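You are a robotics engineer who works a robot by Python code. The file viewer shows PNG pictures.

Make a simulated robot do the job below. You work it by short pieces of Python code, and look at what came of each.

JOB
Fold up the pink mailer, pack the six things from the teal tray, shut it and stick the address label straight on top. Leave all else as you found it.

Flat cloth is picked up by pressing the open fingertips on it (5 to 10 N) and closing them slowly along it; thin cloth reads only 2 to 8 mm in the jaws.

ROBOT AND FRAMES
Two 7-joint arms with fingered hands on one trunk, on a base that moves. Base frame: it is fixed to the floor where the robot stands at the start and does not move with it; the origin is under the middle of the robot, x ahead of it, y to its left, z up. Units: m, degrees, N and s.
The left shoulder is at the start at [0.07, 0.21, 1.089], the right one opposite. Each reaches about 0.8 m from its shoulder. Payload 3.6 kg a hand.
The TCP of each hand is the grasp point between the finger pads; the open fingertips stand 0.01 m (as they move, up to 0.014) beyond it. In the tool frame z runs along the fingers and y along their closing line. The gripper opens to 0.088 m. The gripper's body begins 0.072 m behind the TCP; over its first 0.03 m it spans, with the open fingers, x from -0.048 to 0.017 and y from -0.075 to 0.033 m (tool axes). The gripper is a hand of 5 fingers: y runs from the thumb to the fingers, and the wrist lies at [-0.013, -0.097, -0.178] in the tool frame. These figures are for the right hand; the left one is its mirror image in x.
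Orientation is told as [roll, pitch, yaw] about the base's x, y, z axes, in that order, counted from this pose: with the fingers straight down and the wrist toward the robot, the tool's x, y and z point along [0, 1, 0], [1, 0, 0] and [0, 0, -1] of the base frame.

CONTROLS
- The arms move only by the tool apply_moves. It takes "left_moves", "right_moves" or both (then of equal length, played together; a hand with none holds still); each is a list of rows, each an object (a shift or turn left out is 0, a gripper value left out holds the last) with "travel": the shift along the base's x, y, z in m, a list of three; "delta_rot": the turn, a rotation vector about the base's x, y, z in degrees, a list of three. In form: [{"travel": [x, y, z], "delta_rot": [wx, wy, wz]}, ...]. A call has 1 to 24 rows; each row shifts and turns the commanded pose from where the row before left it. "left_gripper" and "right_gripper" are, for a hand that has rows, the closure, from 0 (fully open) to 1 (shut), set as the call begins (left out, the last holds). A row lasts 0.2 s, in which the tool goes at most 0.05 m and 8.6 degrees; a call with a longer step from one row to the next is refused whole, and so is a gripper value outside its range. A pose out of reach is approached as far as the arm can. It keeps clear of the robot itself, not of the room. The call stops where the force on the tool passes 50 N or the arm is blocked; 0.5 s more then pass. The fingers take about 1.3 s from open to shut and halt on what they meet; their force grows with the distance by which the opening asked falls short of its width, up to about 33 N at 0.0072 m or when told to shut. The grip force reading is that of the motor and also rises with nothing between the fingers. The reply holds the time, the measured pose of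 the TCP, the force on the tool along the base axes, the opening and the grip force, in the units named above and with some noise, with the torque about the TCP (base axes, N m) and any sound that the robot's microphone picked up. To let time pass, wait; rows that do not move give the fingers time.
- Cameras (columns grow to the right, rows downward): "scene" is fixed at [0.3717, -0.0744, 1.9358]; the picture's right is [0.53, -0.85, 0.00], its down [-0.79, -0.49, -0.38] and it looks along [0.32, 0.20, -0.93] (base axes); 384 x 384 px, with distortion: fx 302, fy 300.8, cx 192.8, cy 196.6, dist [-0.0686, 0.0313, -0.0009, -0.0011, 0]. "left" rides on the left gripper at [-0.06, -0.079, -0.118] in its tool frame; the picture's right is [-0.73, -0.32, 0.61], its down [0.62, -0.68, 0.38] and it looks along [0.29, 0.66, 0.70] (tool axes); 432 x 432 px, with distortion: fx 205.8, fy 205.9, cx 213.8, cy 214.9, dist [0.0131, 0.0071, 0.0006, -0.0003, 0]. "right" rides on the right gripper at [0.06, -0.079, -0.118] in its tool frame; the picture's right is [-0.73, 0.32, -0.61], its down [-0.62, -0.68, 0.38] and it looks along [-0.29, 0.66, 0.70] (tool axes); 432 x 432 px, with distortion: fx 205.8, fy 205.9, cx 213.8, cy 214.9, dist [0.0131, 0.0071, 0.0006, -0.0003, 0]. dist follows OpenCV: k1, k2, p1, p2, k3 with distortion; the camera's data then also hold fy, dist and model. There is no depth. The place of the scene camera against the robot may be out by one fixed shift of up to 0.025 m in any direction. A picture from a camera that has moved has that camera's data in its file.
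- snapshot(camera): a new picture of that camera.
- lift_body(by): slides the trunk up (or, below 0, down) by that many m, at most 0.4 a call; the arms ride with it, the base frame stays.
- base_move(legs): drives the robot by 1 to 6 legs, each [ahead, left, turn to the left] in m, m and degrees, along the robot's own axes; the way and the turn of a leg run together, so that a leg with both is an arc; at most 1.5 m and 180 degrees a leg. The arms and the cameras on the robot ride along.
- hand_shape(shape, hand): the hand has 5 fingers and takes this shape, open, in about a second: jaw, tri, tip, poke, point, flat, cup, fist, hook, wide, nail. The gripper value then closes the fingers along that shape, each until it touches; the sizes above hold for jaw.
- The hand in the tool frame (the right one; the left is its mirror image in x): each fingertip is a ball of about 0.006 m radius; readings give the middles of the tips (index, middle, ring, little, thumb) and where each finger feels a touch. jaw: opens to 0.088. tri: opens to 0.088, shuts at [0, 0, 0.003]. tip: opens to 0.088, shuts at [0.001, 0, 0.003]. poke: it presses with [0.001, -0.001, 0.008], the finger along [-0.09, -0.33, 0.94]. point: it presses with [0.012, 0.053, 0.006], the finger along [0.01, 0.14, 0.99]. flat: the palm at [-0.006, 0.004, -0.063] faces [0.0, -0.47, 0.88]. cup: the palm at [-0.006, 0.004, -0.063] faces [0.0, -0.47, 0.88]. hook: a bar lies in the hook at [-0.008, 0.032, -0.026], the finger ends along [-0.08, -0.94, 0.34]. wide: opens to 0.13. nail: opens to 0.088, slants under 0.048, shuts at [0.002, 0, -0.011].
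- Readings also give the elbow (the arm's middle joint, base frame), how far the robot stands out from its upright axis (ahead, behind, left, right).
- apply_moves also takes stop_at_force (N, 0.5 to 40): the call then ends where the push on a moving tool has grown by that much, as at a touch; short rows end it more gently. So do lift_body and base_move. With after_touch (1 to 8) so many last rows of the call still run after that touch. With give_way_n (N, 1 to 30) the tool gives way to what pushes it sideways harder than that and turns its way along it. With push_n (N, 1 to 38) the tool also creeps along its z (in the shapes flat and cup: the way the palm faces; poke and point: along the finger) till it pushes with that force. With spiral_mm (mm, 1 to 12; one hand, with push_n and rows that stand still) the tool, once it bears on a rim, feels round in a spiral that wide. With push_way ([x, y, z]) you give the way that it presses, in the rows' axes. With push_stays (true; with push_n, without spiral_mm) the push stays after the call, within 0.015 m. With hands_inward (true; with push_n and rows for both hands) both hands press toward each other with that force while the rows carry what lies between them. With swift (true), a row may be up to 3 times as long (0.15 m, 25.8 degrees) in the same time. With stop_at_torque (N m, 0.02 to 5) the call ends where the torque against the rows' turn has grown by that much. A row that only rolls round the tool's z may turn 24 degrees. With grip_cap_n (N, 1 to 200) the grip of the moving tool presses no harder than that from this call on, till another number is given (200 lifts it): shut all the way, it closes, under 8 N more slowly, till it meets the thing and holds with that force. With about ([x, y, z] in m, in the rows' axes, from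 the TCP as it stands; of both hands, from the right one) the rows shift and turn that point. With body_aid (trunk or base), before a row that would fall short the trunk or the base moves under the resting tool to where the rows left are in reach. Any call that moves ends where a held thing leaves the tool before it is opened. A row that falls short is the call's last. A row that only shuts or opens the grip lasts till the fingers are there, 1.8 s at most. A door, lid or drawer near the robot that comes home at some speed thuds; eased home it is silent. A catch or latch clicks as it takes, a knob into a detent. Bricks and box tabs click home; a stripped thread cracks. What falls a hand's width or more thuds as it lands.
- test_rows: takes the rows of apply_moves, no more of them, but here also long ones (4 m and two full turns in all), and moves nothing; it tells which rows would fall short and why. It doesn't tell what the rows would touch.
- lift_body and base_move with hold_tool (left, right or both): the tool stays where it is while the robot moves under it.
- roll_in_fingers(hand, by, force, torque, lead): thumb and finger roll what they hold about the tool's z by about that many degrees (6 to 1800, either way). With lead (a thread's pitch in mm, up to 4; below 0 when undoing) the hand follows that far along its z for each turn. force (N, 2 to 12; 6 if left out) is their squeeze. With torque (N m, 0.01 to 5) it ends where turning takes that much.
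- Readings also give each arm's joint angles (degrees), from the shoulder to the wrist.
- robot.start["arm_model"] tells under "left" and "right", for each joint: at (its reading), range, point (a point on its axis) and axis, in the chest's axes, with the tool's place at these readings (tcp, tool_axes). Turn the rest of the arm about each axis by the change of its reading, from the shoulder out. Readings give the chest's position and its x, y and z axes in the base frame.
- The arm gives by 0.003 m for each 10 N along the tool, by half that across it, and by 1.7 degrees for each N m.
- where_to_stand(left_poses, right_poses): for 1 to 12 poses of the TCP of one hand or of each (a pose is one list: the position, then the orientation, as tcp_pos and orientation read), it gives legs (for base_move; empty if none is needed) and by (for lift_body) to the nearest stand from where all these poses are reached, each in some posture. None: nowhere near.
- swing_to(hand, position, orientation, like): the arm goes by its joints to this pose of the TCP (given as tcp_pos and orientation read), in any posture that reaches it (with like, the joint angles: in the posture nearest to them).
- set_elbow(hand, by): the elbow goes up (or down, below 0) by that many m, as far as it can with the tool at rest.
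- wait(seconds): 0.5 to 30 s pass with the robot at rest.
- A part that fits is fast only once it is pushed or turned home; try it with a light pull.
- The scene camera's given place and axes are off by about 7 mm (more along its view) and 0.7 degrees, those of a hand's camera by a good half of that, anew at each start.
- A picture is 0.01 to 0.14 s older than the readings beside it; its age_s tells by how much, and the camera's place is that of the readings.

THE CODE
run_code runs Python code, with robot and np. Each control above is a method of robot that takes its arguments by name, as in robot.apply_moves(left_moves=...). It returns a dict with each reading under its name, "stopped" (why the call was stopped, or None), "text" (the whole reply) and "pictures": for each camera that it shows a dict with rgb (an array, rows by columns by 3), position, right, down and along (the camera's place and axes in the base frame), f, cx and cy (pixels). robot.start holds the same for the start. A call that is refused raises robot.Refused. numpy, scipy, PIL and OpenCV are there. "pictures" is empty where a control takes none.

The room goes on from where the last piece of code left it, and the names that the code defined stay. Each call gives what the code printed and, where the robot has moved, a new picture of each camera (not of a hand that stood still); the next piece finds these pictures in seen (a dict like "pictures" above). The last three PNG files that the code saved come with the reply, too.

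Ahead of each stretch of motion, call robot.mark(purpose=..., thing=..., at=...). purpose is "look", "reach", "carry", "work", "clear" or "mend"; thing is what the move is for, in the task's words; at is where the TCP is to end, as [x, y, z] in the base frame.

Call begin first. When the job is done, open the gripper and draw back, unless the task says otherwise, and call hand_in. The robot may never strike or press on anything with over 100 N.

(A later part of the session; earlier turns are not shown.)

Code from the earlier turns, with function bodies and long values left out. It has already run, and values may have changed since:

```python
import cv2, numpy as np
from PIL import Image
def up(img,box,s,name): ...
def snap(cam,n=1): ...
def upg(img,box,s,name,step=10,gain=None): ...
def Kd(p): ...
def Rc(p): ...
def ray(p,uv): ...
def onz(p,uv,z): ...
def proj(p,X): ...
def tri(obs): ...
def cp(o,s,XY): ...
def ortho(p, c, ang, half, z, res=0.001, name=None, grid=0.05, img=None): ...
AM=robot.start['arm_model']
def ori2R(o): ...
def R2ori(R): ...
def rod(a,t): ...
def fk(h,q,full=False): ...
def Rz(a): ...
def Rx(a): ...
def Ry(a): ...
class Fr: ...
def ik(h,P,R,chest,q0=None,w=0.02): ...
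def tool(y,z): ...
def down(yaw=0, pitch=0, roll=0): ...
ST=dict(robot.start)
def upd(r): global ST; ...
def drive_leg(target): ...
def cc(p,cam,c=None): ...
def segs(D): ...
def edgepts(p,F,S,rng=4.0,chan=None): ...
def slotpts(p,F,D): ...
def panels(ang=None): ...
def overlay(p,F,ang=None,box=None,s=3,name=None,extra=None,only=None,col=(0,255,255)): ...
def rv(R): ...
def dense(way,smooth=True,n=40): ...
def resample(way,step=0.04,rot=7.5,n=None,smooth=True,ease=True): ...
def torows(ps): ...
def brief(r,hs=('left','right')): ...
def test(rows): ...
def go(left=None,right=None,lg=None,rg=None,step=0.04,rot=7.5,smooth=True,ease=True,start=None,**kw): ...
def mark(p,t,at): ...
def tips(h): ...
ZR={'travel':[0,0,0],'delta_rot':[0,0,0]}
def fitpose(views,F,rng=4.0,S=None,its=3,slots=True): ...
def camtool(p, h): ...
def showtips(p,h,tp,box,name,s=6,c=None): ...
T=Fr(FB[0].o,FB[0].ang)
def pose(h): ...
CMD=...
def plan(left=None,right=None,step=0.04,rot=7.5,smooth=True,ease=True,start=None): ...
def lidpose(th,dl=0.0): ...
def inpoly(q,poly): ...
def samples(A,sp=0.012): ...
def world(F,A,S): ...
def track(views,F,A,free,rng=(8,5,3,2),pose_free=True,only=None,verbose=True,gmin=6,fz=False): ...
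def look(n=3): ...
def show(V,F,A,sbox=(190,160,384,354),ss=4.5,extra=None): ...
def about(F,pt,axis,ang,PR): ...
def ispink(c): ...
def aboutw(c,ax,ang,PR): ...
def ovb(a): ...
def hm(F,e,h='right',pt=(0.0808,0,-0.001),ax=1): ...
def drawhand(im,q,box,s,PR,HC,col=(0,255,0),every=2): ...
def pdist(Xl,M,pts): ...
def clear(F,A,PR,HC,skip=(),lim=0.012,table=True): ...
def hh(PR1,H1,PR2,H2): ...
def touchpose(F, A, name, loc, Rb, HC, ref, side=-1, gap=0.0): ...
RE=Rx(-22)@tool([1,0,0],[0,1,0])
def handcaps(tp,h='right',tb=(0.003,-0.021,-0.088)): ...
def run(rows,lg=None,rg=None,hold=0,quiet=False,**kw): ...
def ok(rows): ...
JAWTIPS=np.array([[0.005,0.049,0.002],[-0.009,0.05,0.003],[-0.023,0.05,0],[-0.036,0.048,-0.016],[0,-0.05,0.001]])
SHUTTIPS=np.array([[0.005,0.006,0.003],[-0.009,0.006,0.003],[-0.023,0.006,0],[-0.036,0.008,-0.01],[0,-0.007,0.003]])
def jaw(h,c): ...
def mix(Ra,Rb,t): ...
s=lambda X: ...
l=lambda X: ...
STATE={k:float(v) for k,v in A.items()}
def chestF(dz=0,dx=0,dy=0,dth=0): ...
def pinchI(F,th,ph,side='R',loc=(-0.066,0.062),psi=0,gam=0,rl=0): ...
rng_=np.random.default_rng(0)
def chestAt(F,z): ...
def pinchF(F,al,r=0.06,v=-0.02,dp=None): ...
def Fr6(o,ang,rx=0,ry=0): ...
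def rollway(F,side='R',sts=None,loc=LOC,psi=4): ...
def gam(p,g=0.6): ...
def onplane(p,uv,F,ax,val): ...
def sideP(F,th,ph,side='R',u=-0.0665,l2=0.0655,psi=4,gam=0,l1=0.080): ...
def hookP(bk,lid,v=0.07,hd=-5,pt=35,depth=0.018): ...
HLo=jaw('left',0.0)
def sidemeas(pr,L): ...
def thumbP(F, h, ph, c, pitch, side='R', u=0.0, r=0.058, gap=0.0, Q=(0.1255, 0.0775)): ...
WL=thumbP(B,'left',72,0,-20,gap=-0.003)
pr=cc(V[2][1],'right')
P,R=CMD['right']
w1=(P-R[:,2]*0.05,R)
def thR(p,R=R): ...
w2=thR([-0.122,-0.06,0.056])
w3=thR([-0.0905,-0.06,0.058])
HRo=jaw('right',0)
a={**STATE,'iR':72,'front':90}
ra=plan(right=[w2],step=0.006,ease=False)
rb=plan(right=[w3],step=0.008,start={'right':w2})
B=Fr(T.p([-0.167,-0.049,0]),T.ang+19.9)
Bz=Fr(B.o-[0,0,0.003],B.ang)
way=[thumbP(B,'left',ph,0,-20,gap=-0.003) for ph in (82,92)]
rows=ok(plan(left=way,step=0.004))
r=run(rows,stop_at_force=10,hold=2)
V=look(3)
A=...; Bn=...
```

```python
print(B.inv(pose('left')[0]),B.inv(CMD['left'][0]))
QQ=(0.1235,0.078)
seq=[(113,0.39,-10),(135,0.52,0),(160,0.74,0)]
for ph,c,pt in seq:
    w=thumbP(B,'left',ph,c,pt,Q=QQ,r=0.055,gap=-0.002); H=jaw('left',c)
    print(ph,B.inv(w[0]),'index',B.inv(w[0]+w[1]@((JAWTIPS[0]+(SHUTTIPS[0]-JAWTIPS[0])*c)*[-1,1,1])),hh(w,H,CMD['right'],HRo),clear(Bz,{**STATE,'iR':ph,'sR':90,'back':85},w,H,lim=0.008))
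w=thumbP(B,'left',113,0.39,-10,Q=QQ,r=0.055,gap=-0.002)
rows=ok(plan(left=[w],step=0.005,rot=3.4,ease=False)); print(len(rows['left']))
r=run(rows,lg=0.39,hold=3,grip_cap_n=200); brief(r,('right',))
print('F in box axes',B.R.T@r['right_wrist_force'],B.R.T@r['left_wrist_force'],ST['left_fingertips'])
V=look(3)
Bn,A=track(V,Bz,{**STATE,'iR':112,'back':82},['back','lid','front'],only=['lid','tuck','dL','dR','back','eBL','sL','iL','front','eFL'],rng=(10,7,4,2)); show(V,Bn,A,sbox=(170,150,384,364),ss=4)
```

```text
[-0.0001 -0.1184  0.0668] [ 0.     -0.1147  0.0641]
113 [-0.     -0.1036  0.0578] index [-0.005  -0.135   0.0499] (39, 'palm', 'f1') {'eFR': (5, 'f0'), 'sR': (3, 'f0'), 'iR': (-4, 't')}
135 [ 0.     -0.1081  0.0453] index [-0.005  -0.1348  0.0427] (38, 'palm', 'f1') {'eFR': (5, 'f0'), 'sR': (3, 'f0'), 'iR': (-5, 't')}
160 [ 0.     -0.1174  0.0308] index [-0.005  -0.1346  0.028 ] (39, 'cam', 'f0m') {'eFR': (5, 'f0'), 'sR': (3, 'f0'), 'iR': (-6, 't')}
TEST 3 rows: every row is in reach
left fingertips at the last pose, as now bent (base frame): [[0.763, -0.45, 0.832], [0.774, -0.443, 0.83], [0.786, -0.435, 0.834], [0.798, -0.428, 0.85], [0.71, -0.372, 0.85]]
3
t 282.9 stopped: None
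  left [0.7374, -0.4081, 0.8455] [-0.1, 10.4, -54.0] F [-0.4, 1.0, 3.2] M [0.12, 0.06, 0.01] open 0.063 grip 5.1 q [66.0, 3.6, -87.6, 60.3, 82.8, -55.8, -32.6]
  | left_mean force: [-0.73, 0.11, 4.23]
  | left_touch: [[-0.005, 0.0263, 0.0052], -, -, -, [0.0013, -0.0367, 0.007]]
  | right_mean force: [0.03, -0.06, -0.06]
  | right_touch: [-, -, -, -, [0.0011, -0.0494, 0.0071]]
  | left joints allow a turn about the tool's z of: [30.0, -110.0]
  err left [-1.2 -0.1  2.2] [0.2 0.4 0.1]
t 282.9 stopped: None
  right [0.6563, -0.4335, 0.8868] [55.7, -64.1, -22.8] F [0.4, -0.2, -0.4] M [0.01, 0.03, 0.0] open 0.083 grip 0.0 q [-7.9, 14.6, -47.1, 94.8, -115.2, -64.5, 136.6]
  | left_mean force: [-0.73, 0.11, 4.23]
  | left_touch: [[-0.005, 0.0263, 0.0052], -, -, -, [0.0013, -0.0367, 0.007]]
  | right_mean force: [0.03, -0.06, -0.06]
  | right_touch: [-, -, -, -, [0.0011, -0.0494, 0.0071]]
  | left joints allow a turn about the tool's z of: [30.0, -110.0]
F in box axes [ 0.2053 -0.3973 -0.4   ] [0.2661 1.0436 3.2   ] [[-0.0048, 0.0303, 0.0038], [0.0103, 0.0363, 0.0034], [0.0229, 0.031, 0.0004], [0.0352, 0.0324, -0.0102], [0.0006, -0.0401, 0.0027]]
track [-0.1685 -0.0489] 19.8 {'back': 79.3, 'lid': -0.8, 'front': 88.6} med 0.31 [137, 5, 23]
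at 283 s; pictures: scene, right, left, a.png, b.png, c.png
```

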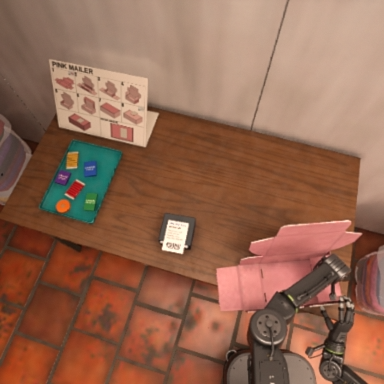

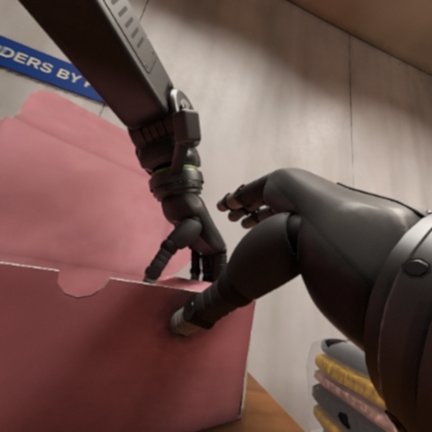

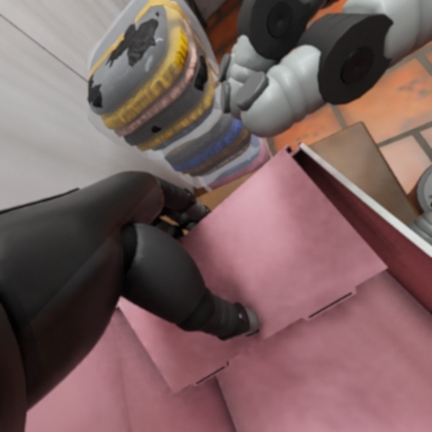

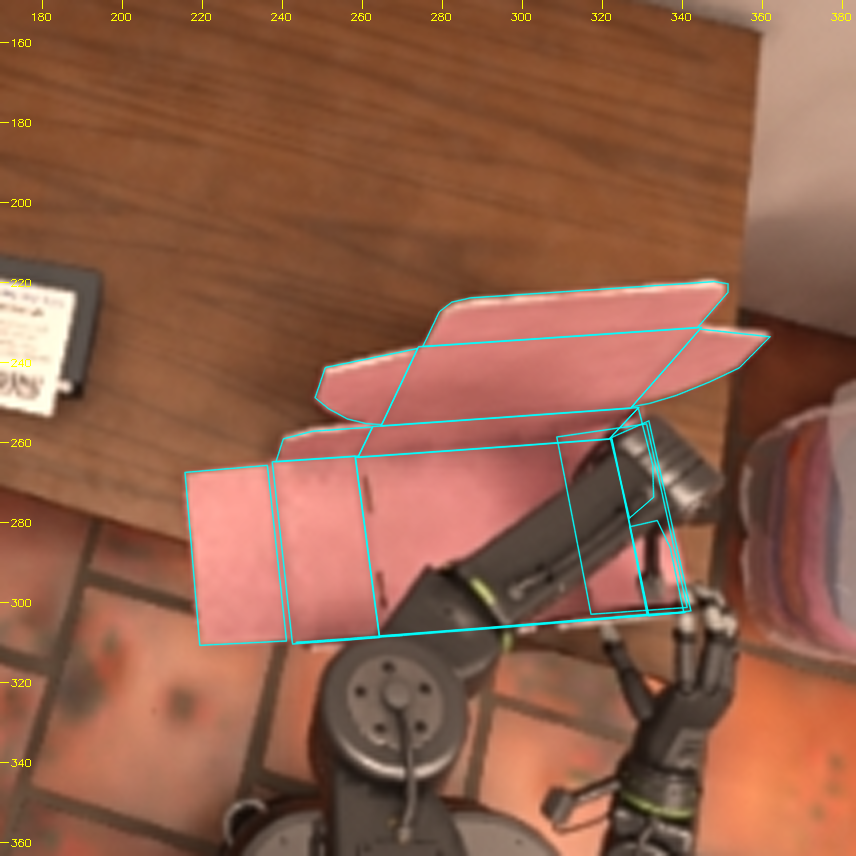

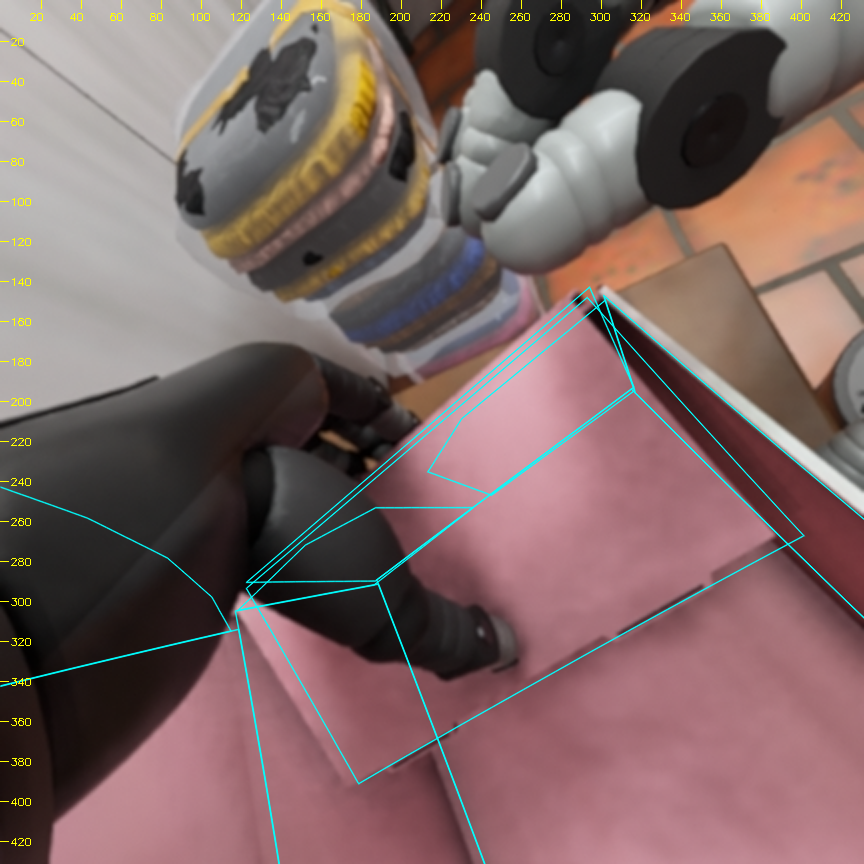

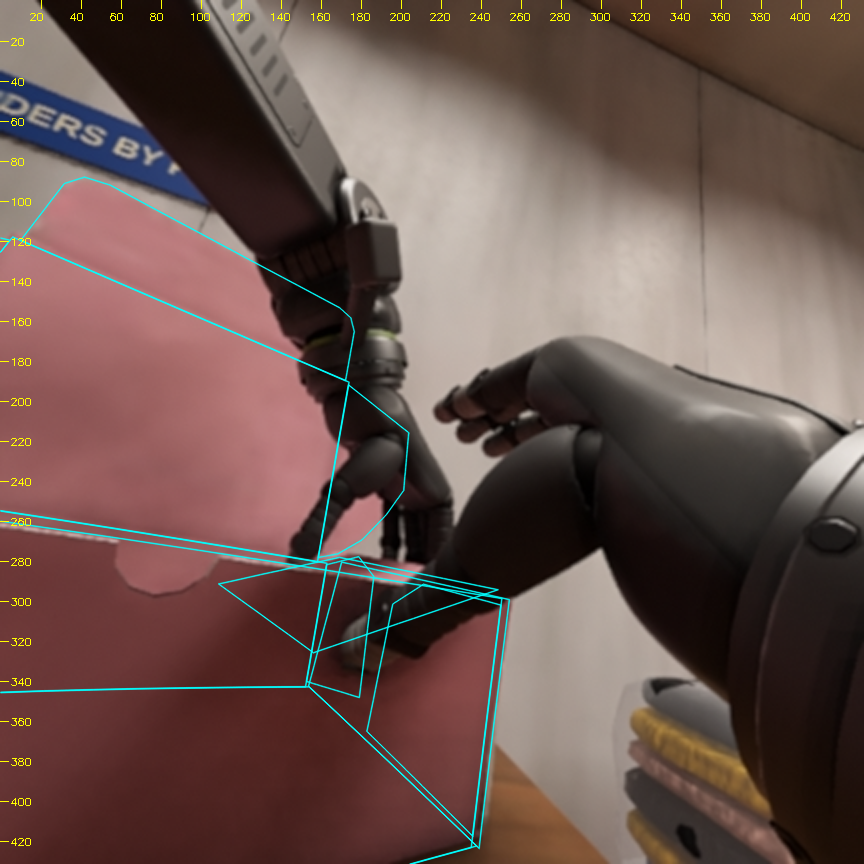

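```python
w=(B.p([0,-0.109,0.044]),B.r(down(-90,0)))
rows=ok(plan(left=[w],step=0.005,rot=3.4,ease=False)); print(len(rows['left']))
r=run(rows,lg=0.6,hold=3,grip_cap_n=15); brief(r,('right',))
print('F in box axes',B.R.T@r['right_wrist_force'],B.R.T@r['left_wrist_force'],ST['left_fingertips'])
V=look(3)
Bn,A=track(V,Bz,{**STATE,'iR':138,'back':82},['back','lid','front'],only=['lid','tuck','dL','dR','back','eBL','sL','iL','front','eFL'],rng=(10,7,4,2)); show(V,Bn,A,sbox=(170,150,384,364),ss=4)
```

```text
TEST 3 rows: every row is in reach
left fingertips at the last pose, as now bent (base frame): [[0.756, -0.441, 0.826], [0.771, -0.436, 0.826], [0.779, -0.425, 0.829], [0.789, -0.418, 0.839], [0.719, -0.38, 0.825]]
3
t 284.0 stopped: stopped in row 4 (left hand): the held thing left the tool; the commanded pose is now the measured one
  left [0.742, -0.4115, 0.8397] [0.1, 5.4, -53.9] F [-1.3, 0.6, 6.1] M [0.2, 0.08, 0.01] open 0.0628 grip 5.2 q [63.7, 5.1, -85.1, 60.8, 83.9, -52.6, -36.1]
  | left_touch: [-, -, -, -, [-0.0007, -0.0377, 0.0066]]
  | right_touch: [-, -, -, -, [0.0014, -0.0494, 0.0067]]
  | left joints allow a turn about the tool's z of: [30.0, -120.0]
  | stopped in row 4 (left hand): the held thing left the tool; the commanded pose is now the measured one
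  err left [ 0.1  0.3 -0.1] [ 0.  -0.1 -0. ]
t 284.0 stopped: stopped in row 4 (left hand): the held thing left the tool; the commanded pose is now the measured one
  right [0.657, -0.4323, 0.8871] [55.6, -64.2, -22.6] F [-0.5, -0.9, 0.8] M [-0.03, 0.04, 0.02] open 0.083 grip 0.2 q [-7.8, 14.6, -47.0, 94.8, -115.1, -64.4, 136.6]
  | left_touch: [-, -, -, -, [-0.0007, -0.0377, 0.0066]]
  | right_touch: [-, -, -, -, [0.0014, -0.0494, 0.0067]]
  | left joints allow a turn about the tool's z of: [30.0, -120.0]
  | stopped in row 4 (left hand): the held thing left the tool; the commanded pose is now the measured one
F in box axes [-0.9343 -0.4325  0.8   ] [-0.6967  1.2508  6.1   ] [[-0.0046, 0.0288, 0.0023], [0.0103, 0.0363, 0.0034], [0.0229, 0.031, 0.0004], [0.0352, 0.0324, -0.0102], [-0.0012, -0.0401, 0.0033]]
track [-0.1668 -0.0488] 20.1 {'back': 79.6, 'lid': -0.6, 'front': 87.6} med 0.32 [130, 7, 18]
at 289 s; pictures: scene, right, left, a.png, b.png, c.png
```

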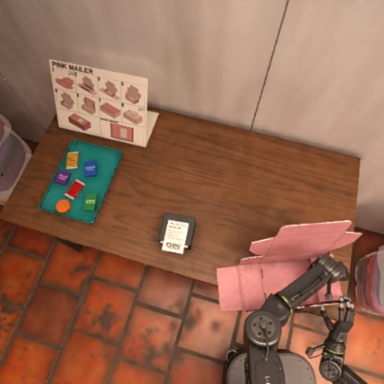

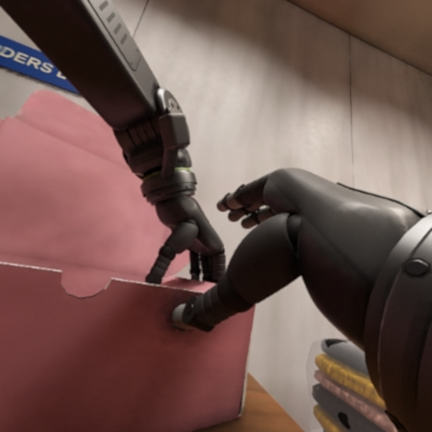

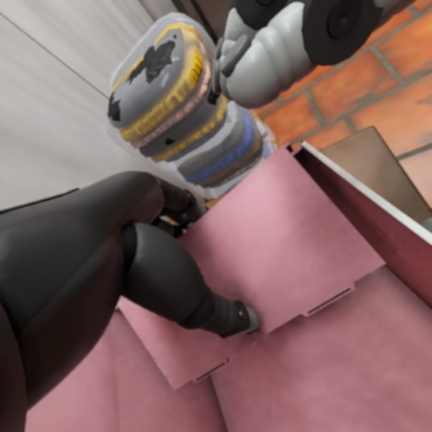

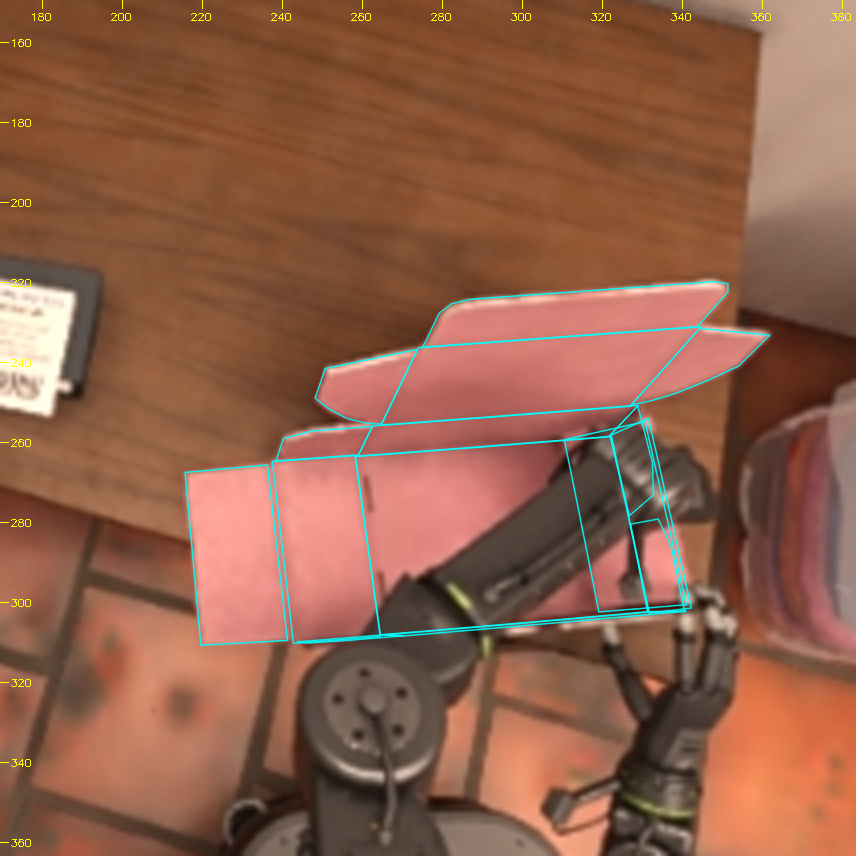

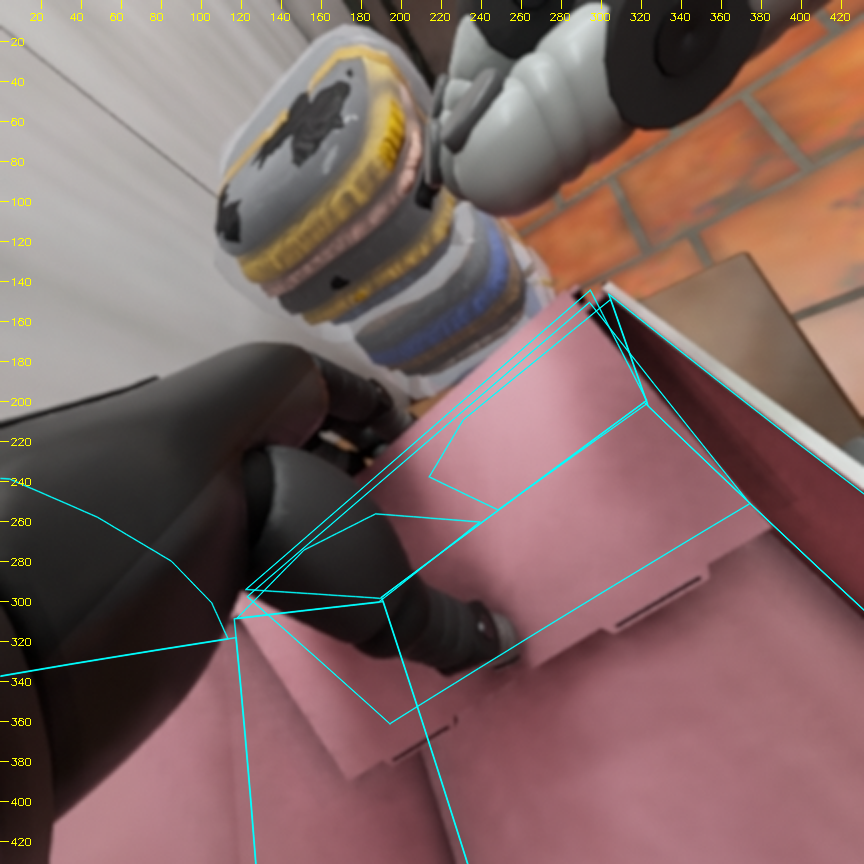

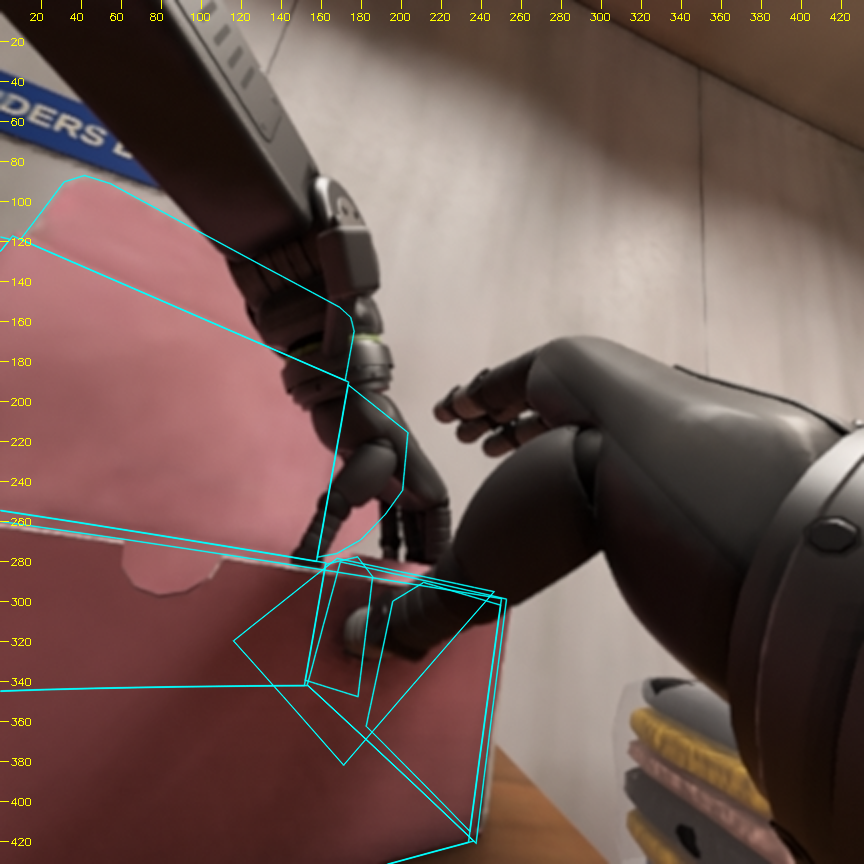

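```python
P,R=pose('left'); CMD['left']=(P-[0,0,0.0015],R)
tt=P+R@np.array(ST['left_fingertips'][4]); print(B.inv(tt),B.inv(tips('left')[0]))
Rn=B.r(down(-90,-18)); w=(tt+B.R@[0,-0.003,-0.006]-Rn@np.array(ST['left_fingertips'][4]),Rn)
print(B.inv(w[0]),B.inv(w[0]+Rn@np.array(ST['left_fingertips'][0])),hh(w,jaw('left',0.4),CMD['right'],HRo))
rows=ok(plan(left=[w],step=0.005,rot=4.5,ease=False)); print(len(rows['left']))
r=run(rows,lg=1,hold=5,grip_cap_n=200); brief(r,('right',))
print('F in box axes',B.R.T@r['right_wrist_force'],B.R.T@r['left_wrist_force'],ST['left_fingertips'])
V=look(3)
Bn,A=track(V,Bz,{**STATE,'iR':138,'back':82},['back','lid','front'],only=['lid','tuck','dL','dR','back','eBL','sL','iL','front','eFL'],rng=(10,7,4,2)); show(V,Bn,A,sbox=(170,150,384,364),ss=4)
```

```text
[-0.0004 -0.067   0.0579] [-0.0038 -0.1357  0.0526]
[ 0.0008 -0.1091  0.0426] [-0.0038 -0.1358  0.0315] (25, 'cam', 'f0m')
TEST 3 rows: every row is in reach
left fingertips at the last pose, as now bent (base frame): [[0.754, -0.437, 0.814], [0.77, -0.433, 0.812], [0.778, -0.423, 0.816], [0.79, -0.419, 0.826], [0.72, -0.381, 0.835]]
3
t 294.3 stopped: stopped in row 5 (left hand): the held thing left the tool; the commanded pose is now the measured one
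  left [0.7424, -0.4115, 0.8307] [0.0, 17.6, -54.0] F [-1.5, 0.5, 4.0] M [0.09, 0.1, 0.02] open 0.0631 grip 4.6 q [66.5, -3.3, -89.3, 50.9, 80.7, -60.2, -32.8]
  | left_mean force: [-0.89, 1.75, 8.1]
  | left_touch: [[-0.0051, 0.0242, 0.0048], -, -, -, [-0.0004, -0.0367, 0.0065]]
  | right_mean force: [0.04, -0.28, -0.65]
  | right_touch: [-, -, -, -, [0.0024, -0.0452, 0.0069]]
  | left joints allow a turn about the tool's z of: [20.0, -100.0]
  | stopped in row 5 (left hand): the held thing left the tool; the commanded pose is now the measured one
  err left [-0.1 -0.   0. ] [-0. -0. -0.]
t 294.3 stopped: stopped in row 5 (left hand): the held thing left the tool; the commanded pose is now the measured one
  right [0.6569, -0.4333, 0.8882] [55.6, -64.2, -22.6] F [-0.9, -0.3, -0.6] M [-0.02, 0.04, 0.02] open 0.0787 grip 0.0 q [-7.9, 14.6, -47.1, 94.8, -115.1, -64.5, 136.5]
  | left_mean force: [-0.89, 1.75, 8.1]
  | left_touch: [[-0.0051, 0.0242, 0.0048], -, -, -, [-0.0004, -0.0367, 0.0065]]
  | right_mean force: [0.04, -0.28, -0.65]
  | right_touch: [-, -, -, -, [0.0024, -0.0452, 0.0069]]
  | left joints allow a turn about the tool's z of: [20.0, -100.0]
  | stopped in row 5 (left hand): the held thing left the tool; the commanded pose is now the measured one
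F in box axes [-0.9039  0.288  -0.6   ] [-0.9172  1.2879  4.    ] [[-0.0048, 0.0295, 0.004], [0.0103, 0.0363, 0.0034], [0.0229, 0.031, 0.0004], [0.0352, 0.0324, -0.0102], [-0.0003, -0.0402, 0.0029]]
track [-0.166  -0.0489] 20.3 {'back': 80.7, 'lid': -1.8, 'front': 87.7} med 0.31 [139, 6, 24]
at 299 s; pictures: scene, left, a.png, b.png, c.png
```

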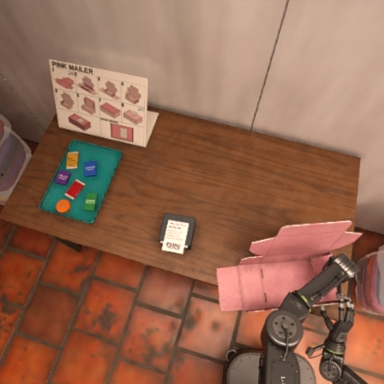

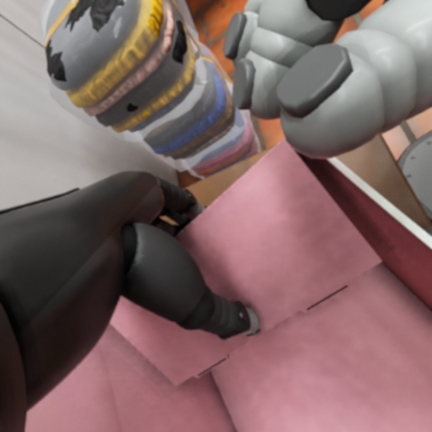

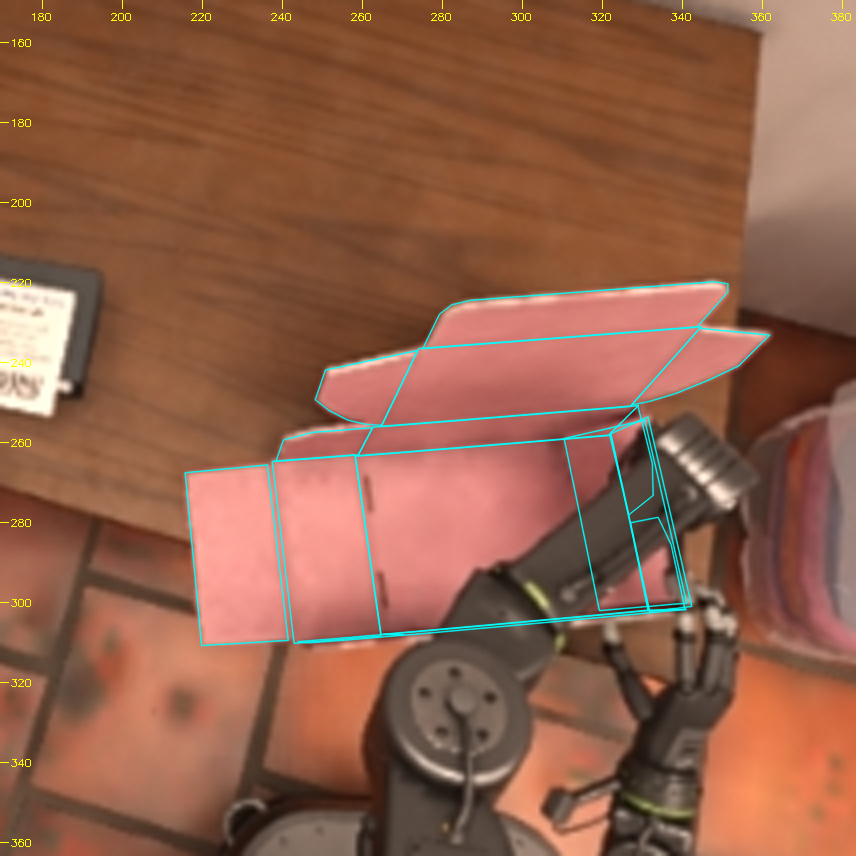

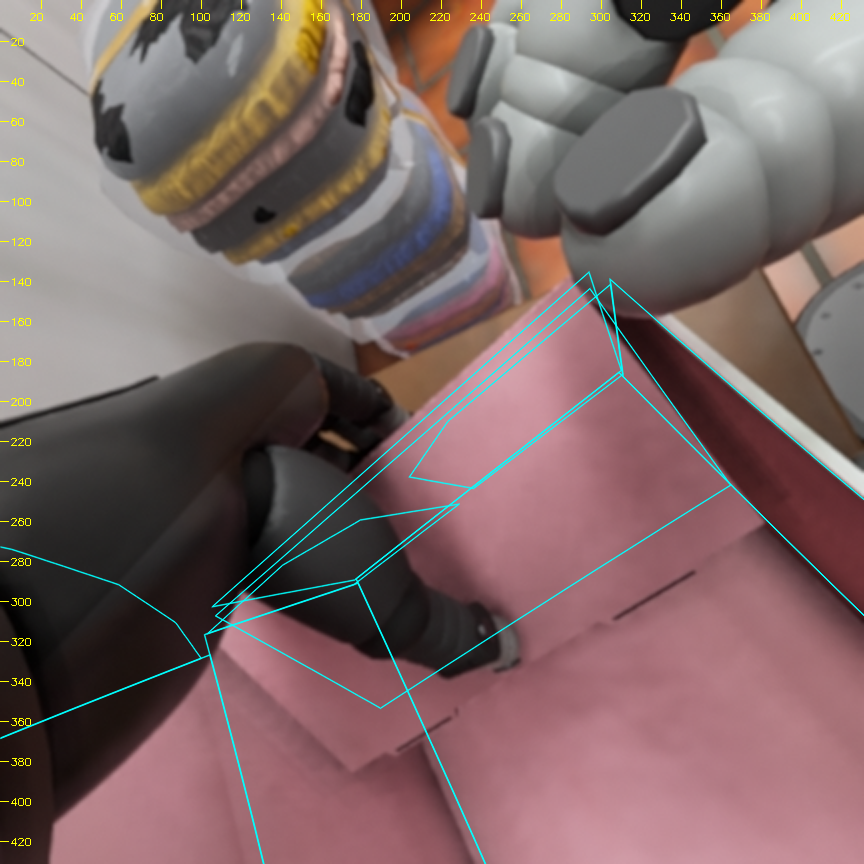

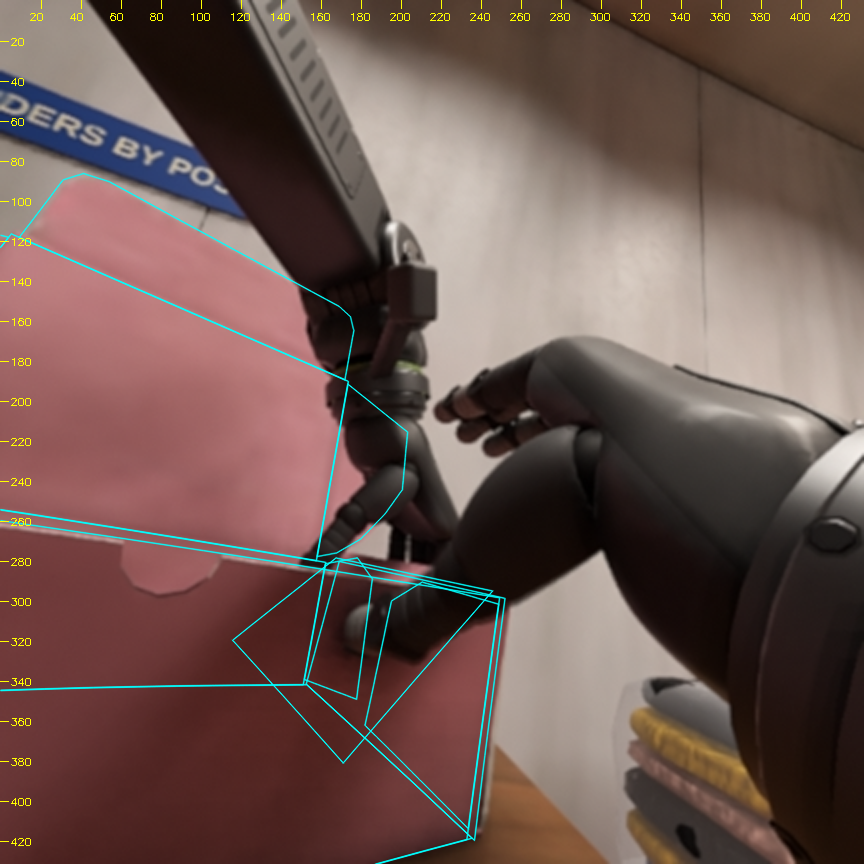

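```python
V=look(6); pl_=cc(V[1][1],'left'); pr=cc(V[2][1],'right')
overlay(gam(pl_,0.55),None,box=(80,110,410,410),s=3,name='a.png')
overlay(gam(pr,0.5),None,box=(130,240,280,340),s=7,name='b.png')
B=Fr(T.p([-0.1665,-0.0489,0]),T.ang+20.1); Bz=Fr(B.o-[0,0,0.003],B.ang)
for n,uv,u in [('ridge front',(282,140),-0.079),('free front',(382,263),-0.0775),('free back',(175,385),0.0775),('inner back top',(110,323),0.079)]: print(n,onplane(pl_,uv,B,0,u))
print(B.inv(tips('left')))
```

```text
ridge front [-0.079  -0.1398  0.059 ]
free front [-0.0775 -0.0529  0.0034]
free back [ 0.0775 -0.0582  0.0479]
inner back top [ 0.079  -0.1116  0.0797]
[[-0.0042 -0.1344  0.0346]
 [ 0.0109 -0.1411  0.0331]
 [ 0.0235 -0.1369  0.0375]
 [ 0.0358 -0.1415  0.0472]
 [ 0.0005 -0.0682  0.0565]]
at 303 s; pictures: a.png, b.png
```

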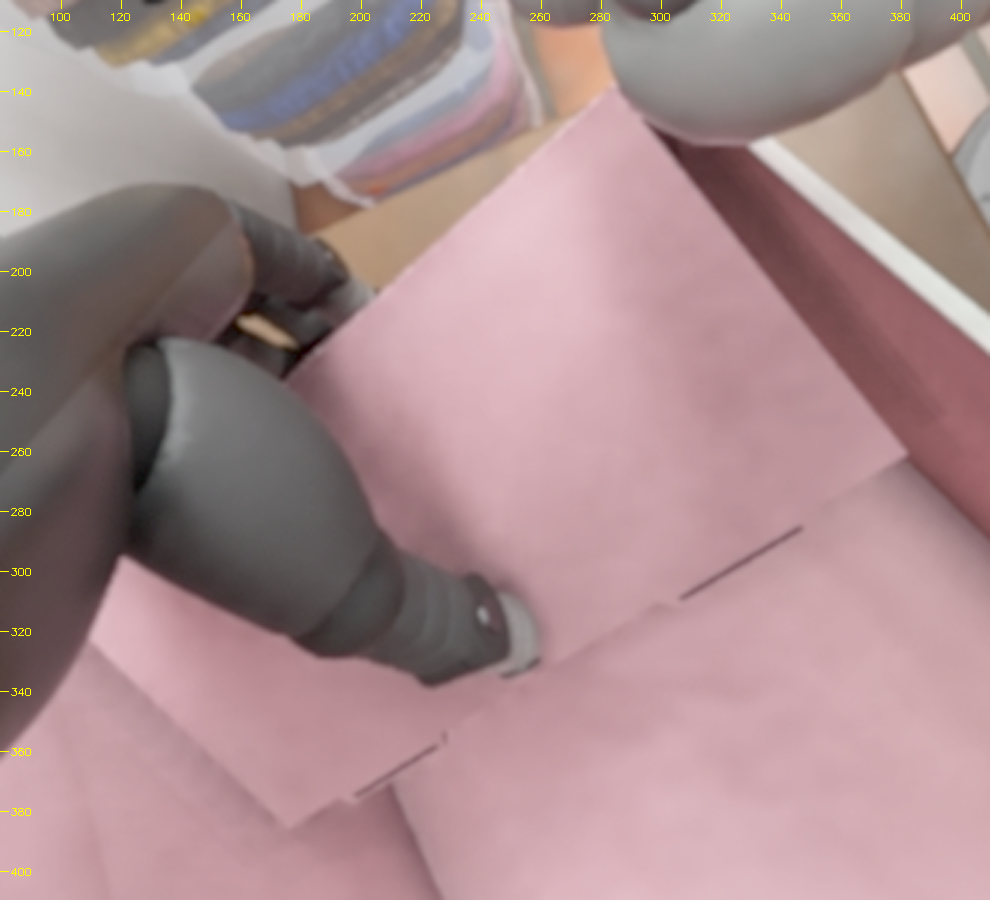

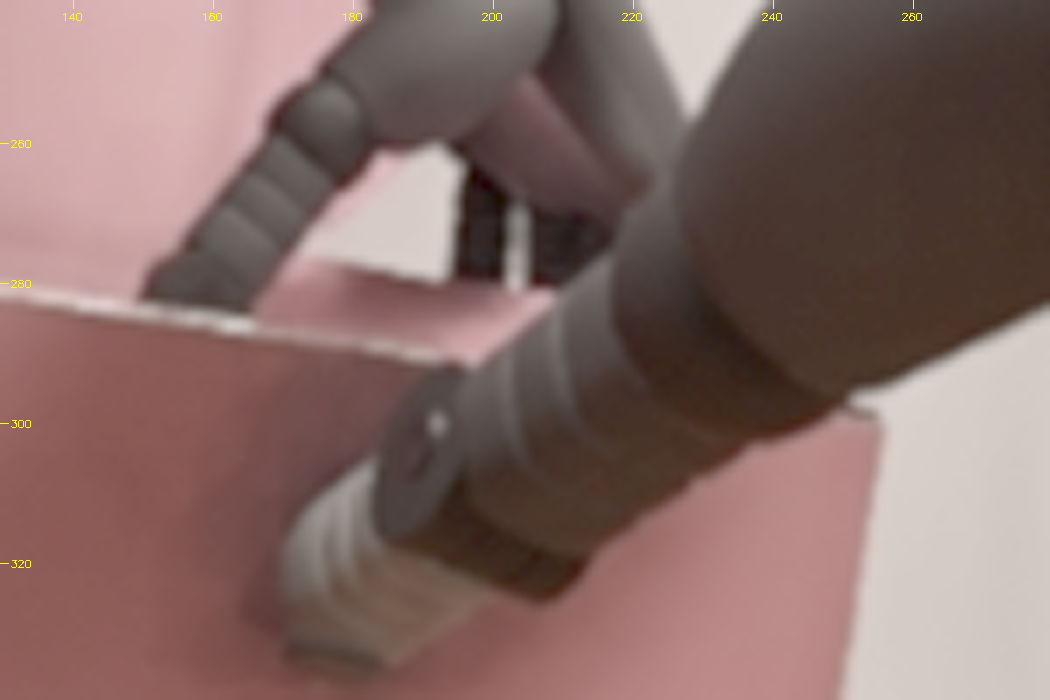

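```python
def linetri(obs,F):
    # line parallel to u seen in several cameras: returns (v,h)
    Am=[];bm=[]
    for p,uv in obs:
        d=F.R.T@np.array(ray(p,uv)).reshape(-1); o=F.inv(p['position']); n=np.array([-d[2],d[1]]); n/=np.linalg.norm(n)
        Am.append(n); bm.append(n@o[1:])
    x=np.linalg.lstsq(np.array(Am),np.array(bm),rcond=None)[0]; return x,(np.array(Am)@x-bm)
print(linetri([(pr,(178,276.7)),(pr,(209,281)),(pl_,(177,235)),(pl_,(230,188)),(pl_,(280,140))],B))
for uv in [(178,276.7),(209,281)]: print(onplane(pr,uv,B,1,-0.124))
print('front wall top',[onplane(pr,uv,B,0,-0.086) for uv in [(132,282),(160,285),(195,290),(255,299)]])
print('free edge',linetri([(pl_,(382,262)),(pl_,(175,385)),(pl_,(290,316))],B),[onplane(pl_,uv,B,1,-0.058) for uv in [(382,262),(175,385),(290,316)]])
print(B.inv(pr['position']),B.inv(pl_['position']))
```

```text
(array([-0.126 ,  0.0836]), array([-0.0006,  0.0006, -0.0003, -0.0004,  0.0008]))
[ 0.0519 -0.124   0.083 ]
[-0.0207 -0.124   0.0842]
front wall top [array([-0.086 , -0.0256,  0.075 ]), array([-0.086 , -0.0423,  0.0756]), array([-0.086 , -0.0674,  0.0759]), array([-0.086 , -0.1258,  0.0764])]
free edge (array([-0.074 ,  0.1779]), array([-0., -0., -0.])) [array([-0.0732, -0.058 ,  0.0424]), array([ 0.079 , -0.058 ,  0.0464]), array([-0.0179, -0.058 ,  0.0451])]
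[-0.2099  0.0111  0.0814] [-0.0568 -0.074   0.1779]
at 303 s; pictures: none, as the robot has not moved
```

```python
PLn,RLn=pose('left')
def rect(p,P,R,x0=0.0,yr=(-0.09,0.08),zr=(-0.15,0.02),s=5000):
    ys=np.arange(yr[0],yr[1],1/s); zs=np.arange(zr[0],zr[1],1/s); Y,Z=np.meshgrid(ys,zs)
    X=P+np.stack([np.full_like(Y,x0),Y,Z],-1).reshape(-1,3)@R.T; uv=proj(p,X).reshape(*Y.shape,2).astype(np.float32)
    im=cv2.remap(p['rgb'],uv[...,0],uv[...,1],cv2.INTER_CUBIC)
    for y in np.arange(-0.08,0.081,0.01):
        c=int((y-yr[0])*s); cv2.line(im,(c,0),(c,im.shape[0]),(255,255,0),1) if round(y*100)%2==0 else None; cv2.putText(im,str(round(y*1000)),(c-10,12),0,0.35,(0,255,255),1)
    for z in np.arange(-0.14,0.021,0.02):
        c=int((z-zr[0])*s); cv2.line(im,(0,c),(im.shape[1],c),(255,255,0),1); cv2.putText(im,str(round(z*1000)),(2,c-2),0,0.35,(0,255,255),1)
    return im
im=rect(gam(pr,0.5),PLn,RLn)
H=handcaps(np.array(ST['left_fingertips']),'left')
for p_,r_,n_ in zip(*H):
    if n_ in('t','tm','tb','f0','f0m','f0p'): cv2.circle(im,(int((p_[1]+0.09)*5000),int((p_[2]+0.15)*5000)),int(r_*5000),(0,255,0),1)
Image.fromarray(im).save('a.png')
print(RLn.T@(pr['position']-PLn))
```

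```text
[-0.2109 -0.1228  0.0031]
at 303 s; pictures: a.png
```

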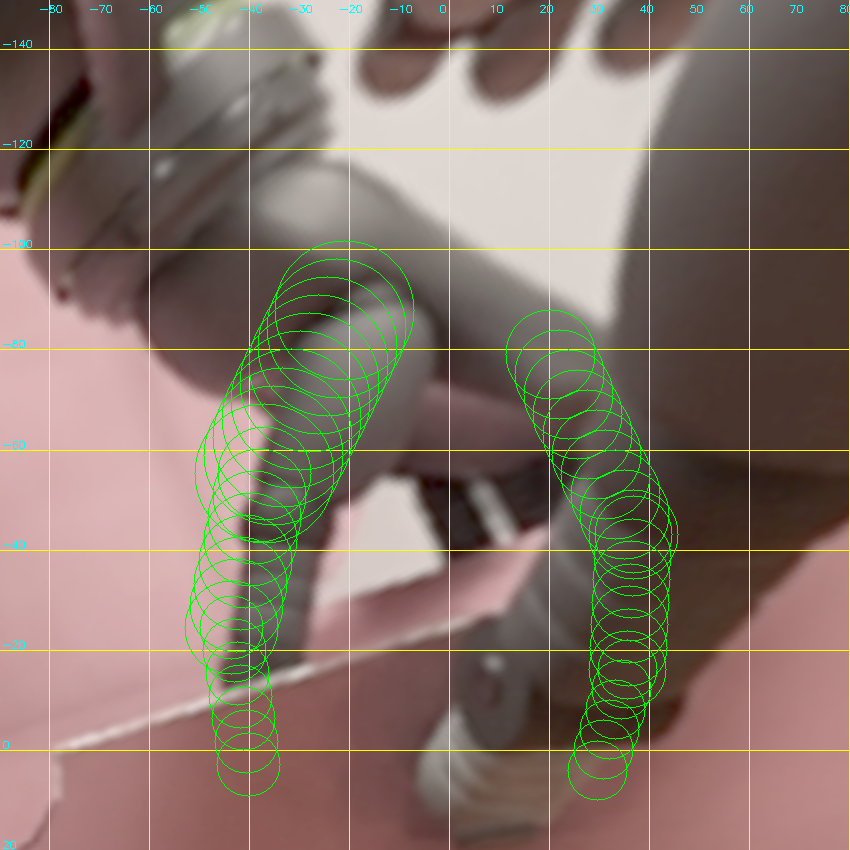

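```python
def jtips(h,c): return (JAWTIPS+(SHUTTIPS-JAWTIPS)*c)*([1,1,1] if h=='right' else [-1,1,1])
def jaw2(h,c):
    t=jtips(h,c); P_,R_,N_=jaw(h,c); keep=~np.isin(N_,['t','tm','tb']); sg=1 if h=='right' else -1
    ty=t[4][1]; k=(ty+0.040)
    C=[(np.array([0,ty,0.003]),.0065),(np.array([.002*sg,-0.038+k*0.72,-0.02]),.0078),(np.array([.005*sg,-0.035+k*0.42,-0.045]),.008),(np.array([.008*sg,-0.028+k*0.25,-0.062]),.0125),(np.array([.01*sg,-0.022+k*0.1,-0.078]),.0135)]
    pts=[];rad=[];nm=[]
    for i in range(4):
        for s_ in np.linspace(0,1,6): pts.append(C[i][0]*(1-s_)+C[i+1][0]*s_); rad.append(C[i][1]*(1-s_)+C[i+1][1]*s_); nm.append(['t','tm','tb','tb'][i] if s_>0 or i else 't0')
    return np.r_[P_[keep],pts],np.r_[R_[keep],rad],np.r_[N_[keep],nm]
def at(F,p,Rb,tp): return (F.p(np.array(p)-Rb@tp),F.r(Rb))
# right: corner grip
RC=Rz(12)@Ry(-6)@RE; tR=jtips('right',0)
PC=at(B,[0.0875,-0.113,0.060],RC,tR[0]); print('R tips',B.inv(PC[0]+tR@PC[1].T))
HR2=jaw2('right',0)
a={**STATE,'back':90,'front':90,'sR':90,'iR':95,'eBR':90,'eFR':90}
print(clear(Bz,a,PC,HR2,lim=0.015))
Ppre=(PC[0]+B.R@[0.018,-0.075,0.01],PC[1])
print('pre',clear(Bz,{**a,'back':79},Ppre,HR2,lim=0.03),hh(Ppre,HR2,CMD['left'],jaw2('left',0.3)))
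P,R=CMD['right']
wayR=[(P+B.R@[-0.03,-0.01,0],R),(B.p([-0.11,-0.17,0.105]),mix(R,PC[1],0.3)),(B.p([-0.04,-0.225,0.08]),mix(R,PC[1],0.7)),Ppre]
for PR in resample([CMD['right']]+wayR,0.015)[1:]:
    c=clear(Bz,{**a,'back':79,'front':79},PR,HR2,lim=0.012); d=hh(PR,HR2,CMD['left'],jaw2('left',0.3))
    if c or d[0]<30: print(B.inv(PR[0]),c,d)
test(plan(right=wayR+[PC],step=0.04))
```

```text
R tips [[ 0.0875 -0.113   0.06  ]
 [ 0.0907 -0.1167  0.0468]
 [ 0.0936 -0.1243  0.035 ]
 [ 0.0964 -0.1439  0.0288]
 [-0.0078 -0.1361  0.0454]]
{'back': (-1, 'f0'), 'lid': (7, 'f0'), 'dR': (6, 'f0m'), 'eBR': (1, 'f0'), 'eFR': (4, 't0'), 'sR': (0, 'f0'), 'iR': (10, 'f0m')}
pre {} (34, 't0', 'f1p')
[-0.0867 -0.0803  0.1033] {'front': (-6, 't0')} (34, 'f0', 'cam')
[-0.1007 -0.0839  0.1033] {'front': (8, 't0')} (40, 'f0', 'cam')
TEST 17 rows: right hand would fall short: row 8, 9, 10, 11, 12, 13, 14 (row 8: joint 7 at its end (1 is at the shoulder); short by 0.009 m and 3.0 degrees; another posture of the arm reaches the last pose; with body_aid the robot looks for a place from which the rows are in reach)
right fingertips at the last pose, as now bent (base frame): [[0.811, -0.362, 0.844], [0.817, -0.363, 0.83], [0.823, -0.368, 0.819], [0.837, -0.382, 0.812], [0.748, -0.437, 0.829]]
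at 303 s; pictures: scene, right
```

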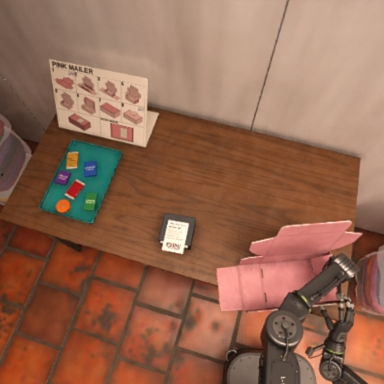

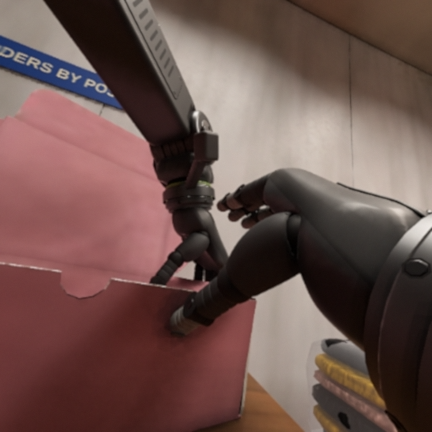

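```python
ch=chestF(); q0=np.array(ST['right_joint angles'])
def iks(h,PR,ch,n=14,w=0.02):
    lo,hi=np.array(AM[h]['range']).T; out=[]
    for k in range(n):
        q,ep,er,pts=ik(h,*PR,ch,rng_.uniform(lo,hi)*0.7,w=w)
        if ep<0.001 and er<0.5 and not any(np.abs(q-s_).max()<25 for s_ in out): out.append(q)
    return out
for q in iks('right',PC,ch): print(q.round(), B.inv(ch.p(fk('right',q,True)[2][3])).round(2))
def armcaps(h,q,ch):
    p,r,pts,_=fk(h,q,True); X=ch.p(pts); out=[];rad=[]
    for a_,b_,r1,r2 in ((X[1],X[3],.06,.055),(X[3],X[5],.055,.036)):
        for t in np.linspace(0,1,12): out.append(a_+(b_-a_)*t); rad.append(r1+(r2-r1)*t)
    return (ch.p(p),ch.R@r),np.array(out),np.array(rad)
```

```text
[ 52.  32. -91.  47.   5.  49. 124.] [-0.25 -0.34  0.27]
[ 31.  19. -23.  47. 112. -62. -30.] [-0.29 -0.29  0.2 ]
[  63.   29. -120.   47. -144.  -52.  -68.] [-0.23 -0.33  0.3 ]
at 303 s; pictures: none, as the robot has not moved
```

```python
qa=ik('right',*Ppre,ch,[52,32,-91,47,5,49,124])[0]; print(qa.round())
w1=(P+B.R@[-0.035,-0.015,0],R); q1=ik('right',*w1,ch,q0,w=0.05)[0]; print(q1.round())
wayR=[w1]
for t in np.linspace(0,1,9)[1:]:
    q=q1+(qa-q1)*t; PR,X,rd=armcaps('right',q,ch); wayR.append(PR)
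    print(round(t,2),B.inv(PR[0]),clear(Bz,{**a,'back':79,'front':79},PR,HR2,lim=0.02),hh(PR,HR2,CMD['left'],jaw2('left',0.3)))
test(plan(right=wayR+[PC],step=0.04,smooth=False))
```

```text
[ 53.  22. -81.  13.  -7.  73. 130.]
[ -15.   17.  -44.  100. -119.  -63.  139.]
0.12 [-0.0803 -0.0495  0.0071] {'front': (-10, 'f1p'), 'eFR': (10, 'f3m'), 'sR': (13, 'f3m'), 'iR': (4, 'f1m'), 'table': (-6, 't0')} (39, 'f1', 't0')
0.25 [-0.0703 -0.025  -0.0762] {'bottom': (-5, 'f0p'), 'front': (-5, 'f0p'), 'table': (-12, 'palm')} (78, 'f1p', 't0')
0.38 [-0.0714 -0.0234 -0.1346] {'table': (-12, 'palm')} (115, 'palm', 'f0')
0.5 [-0.0696 -0.0407 -0.1608] {'table': (-33, 'wrist')} (123, 'wrist', 'f0')
0.62 [-0.0549 -0.0701 -0.1527] {'table': (-31, 'flange')} (94, 'wrist', 'f0')
0.75 [-0.0238 -0.1071 -0.1113] {'table': (-14, 'tb')} (60, 'cam', 'f0m')
0.88 [ 0.0185 -0.1508 -0.0389] {'table': (-12, 'palm')} (50, 'tb', 'f1m')
1.0 [ 0.0589 -0.2016  0.0611] {} (34, 't0', 'f1p')
TEST 23 rows: every row is in reach
right fingertips at the last pose, as now bent (base frame): [[0.811, -0.362, 0.845], [0.816, -0.363, 0.831], [0.823, -0.368, 0.819], [0.837, -0.382, 0.813], [0.748, -0.437, 0.829]]
at 303 s; pictures: scene
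```

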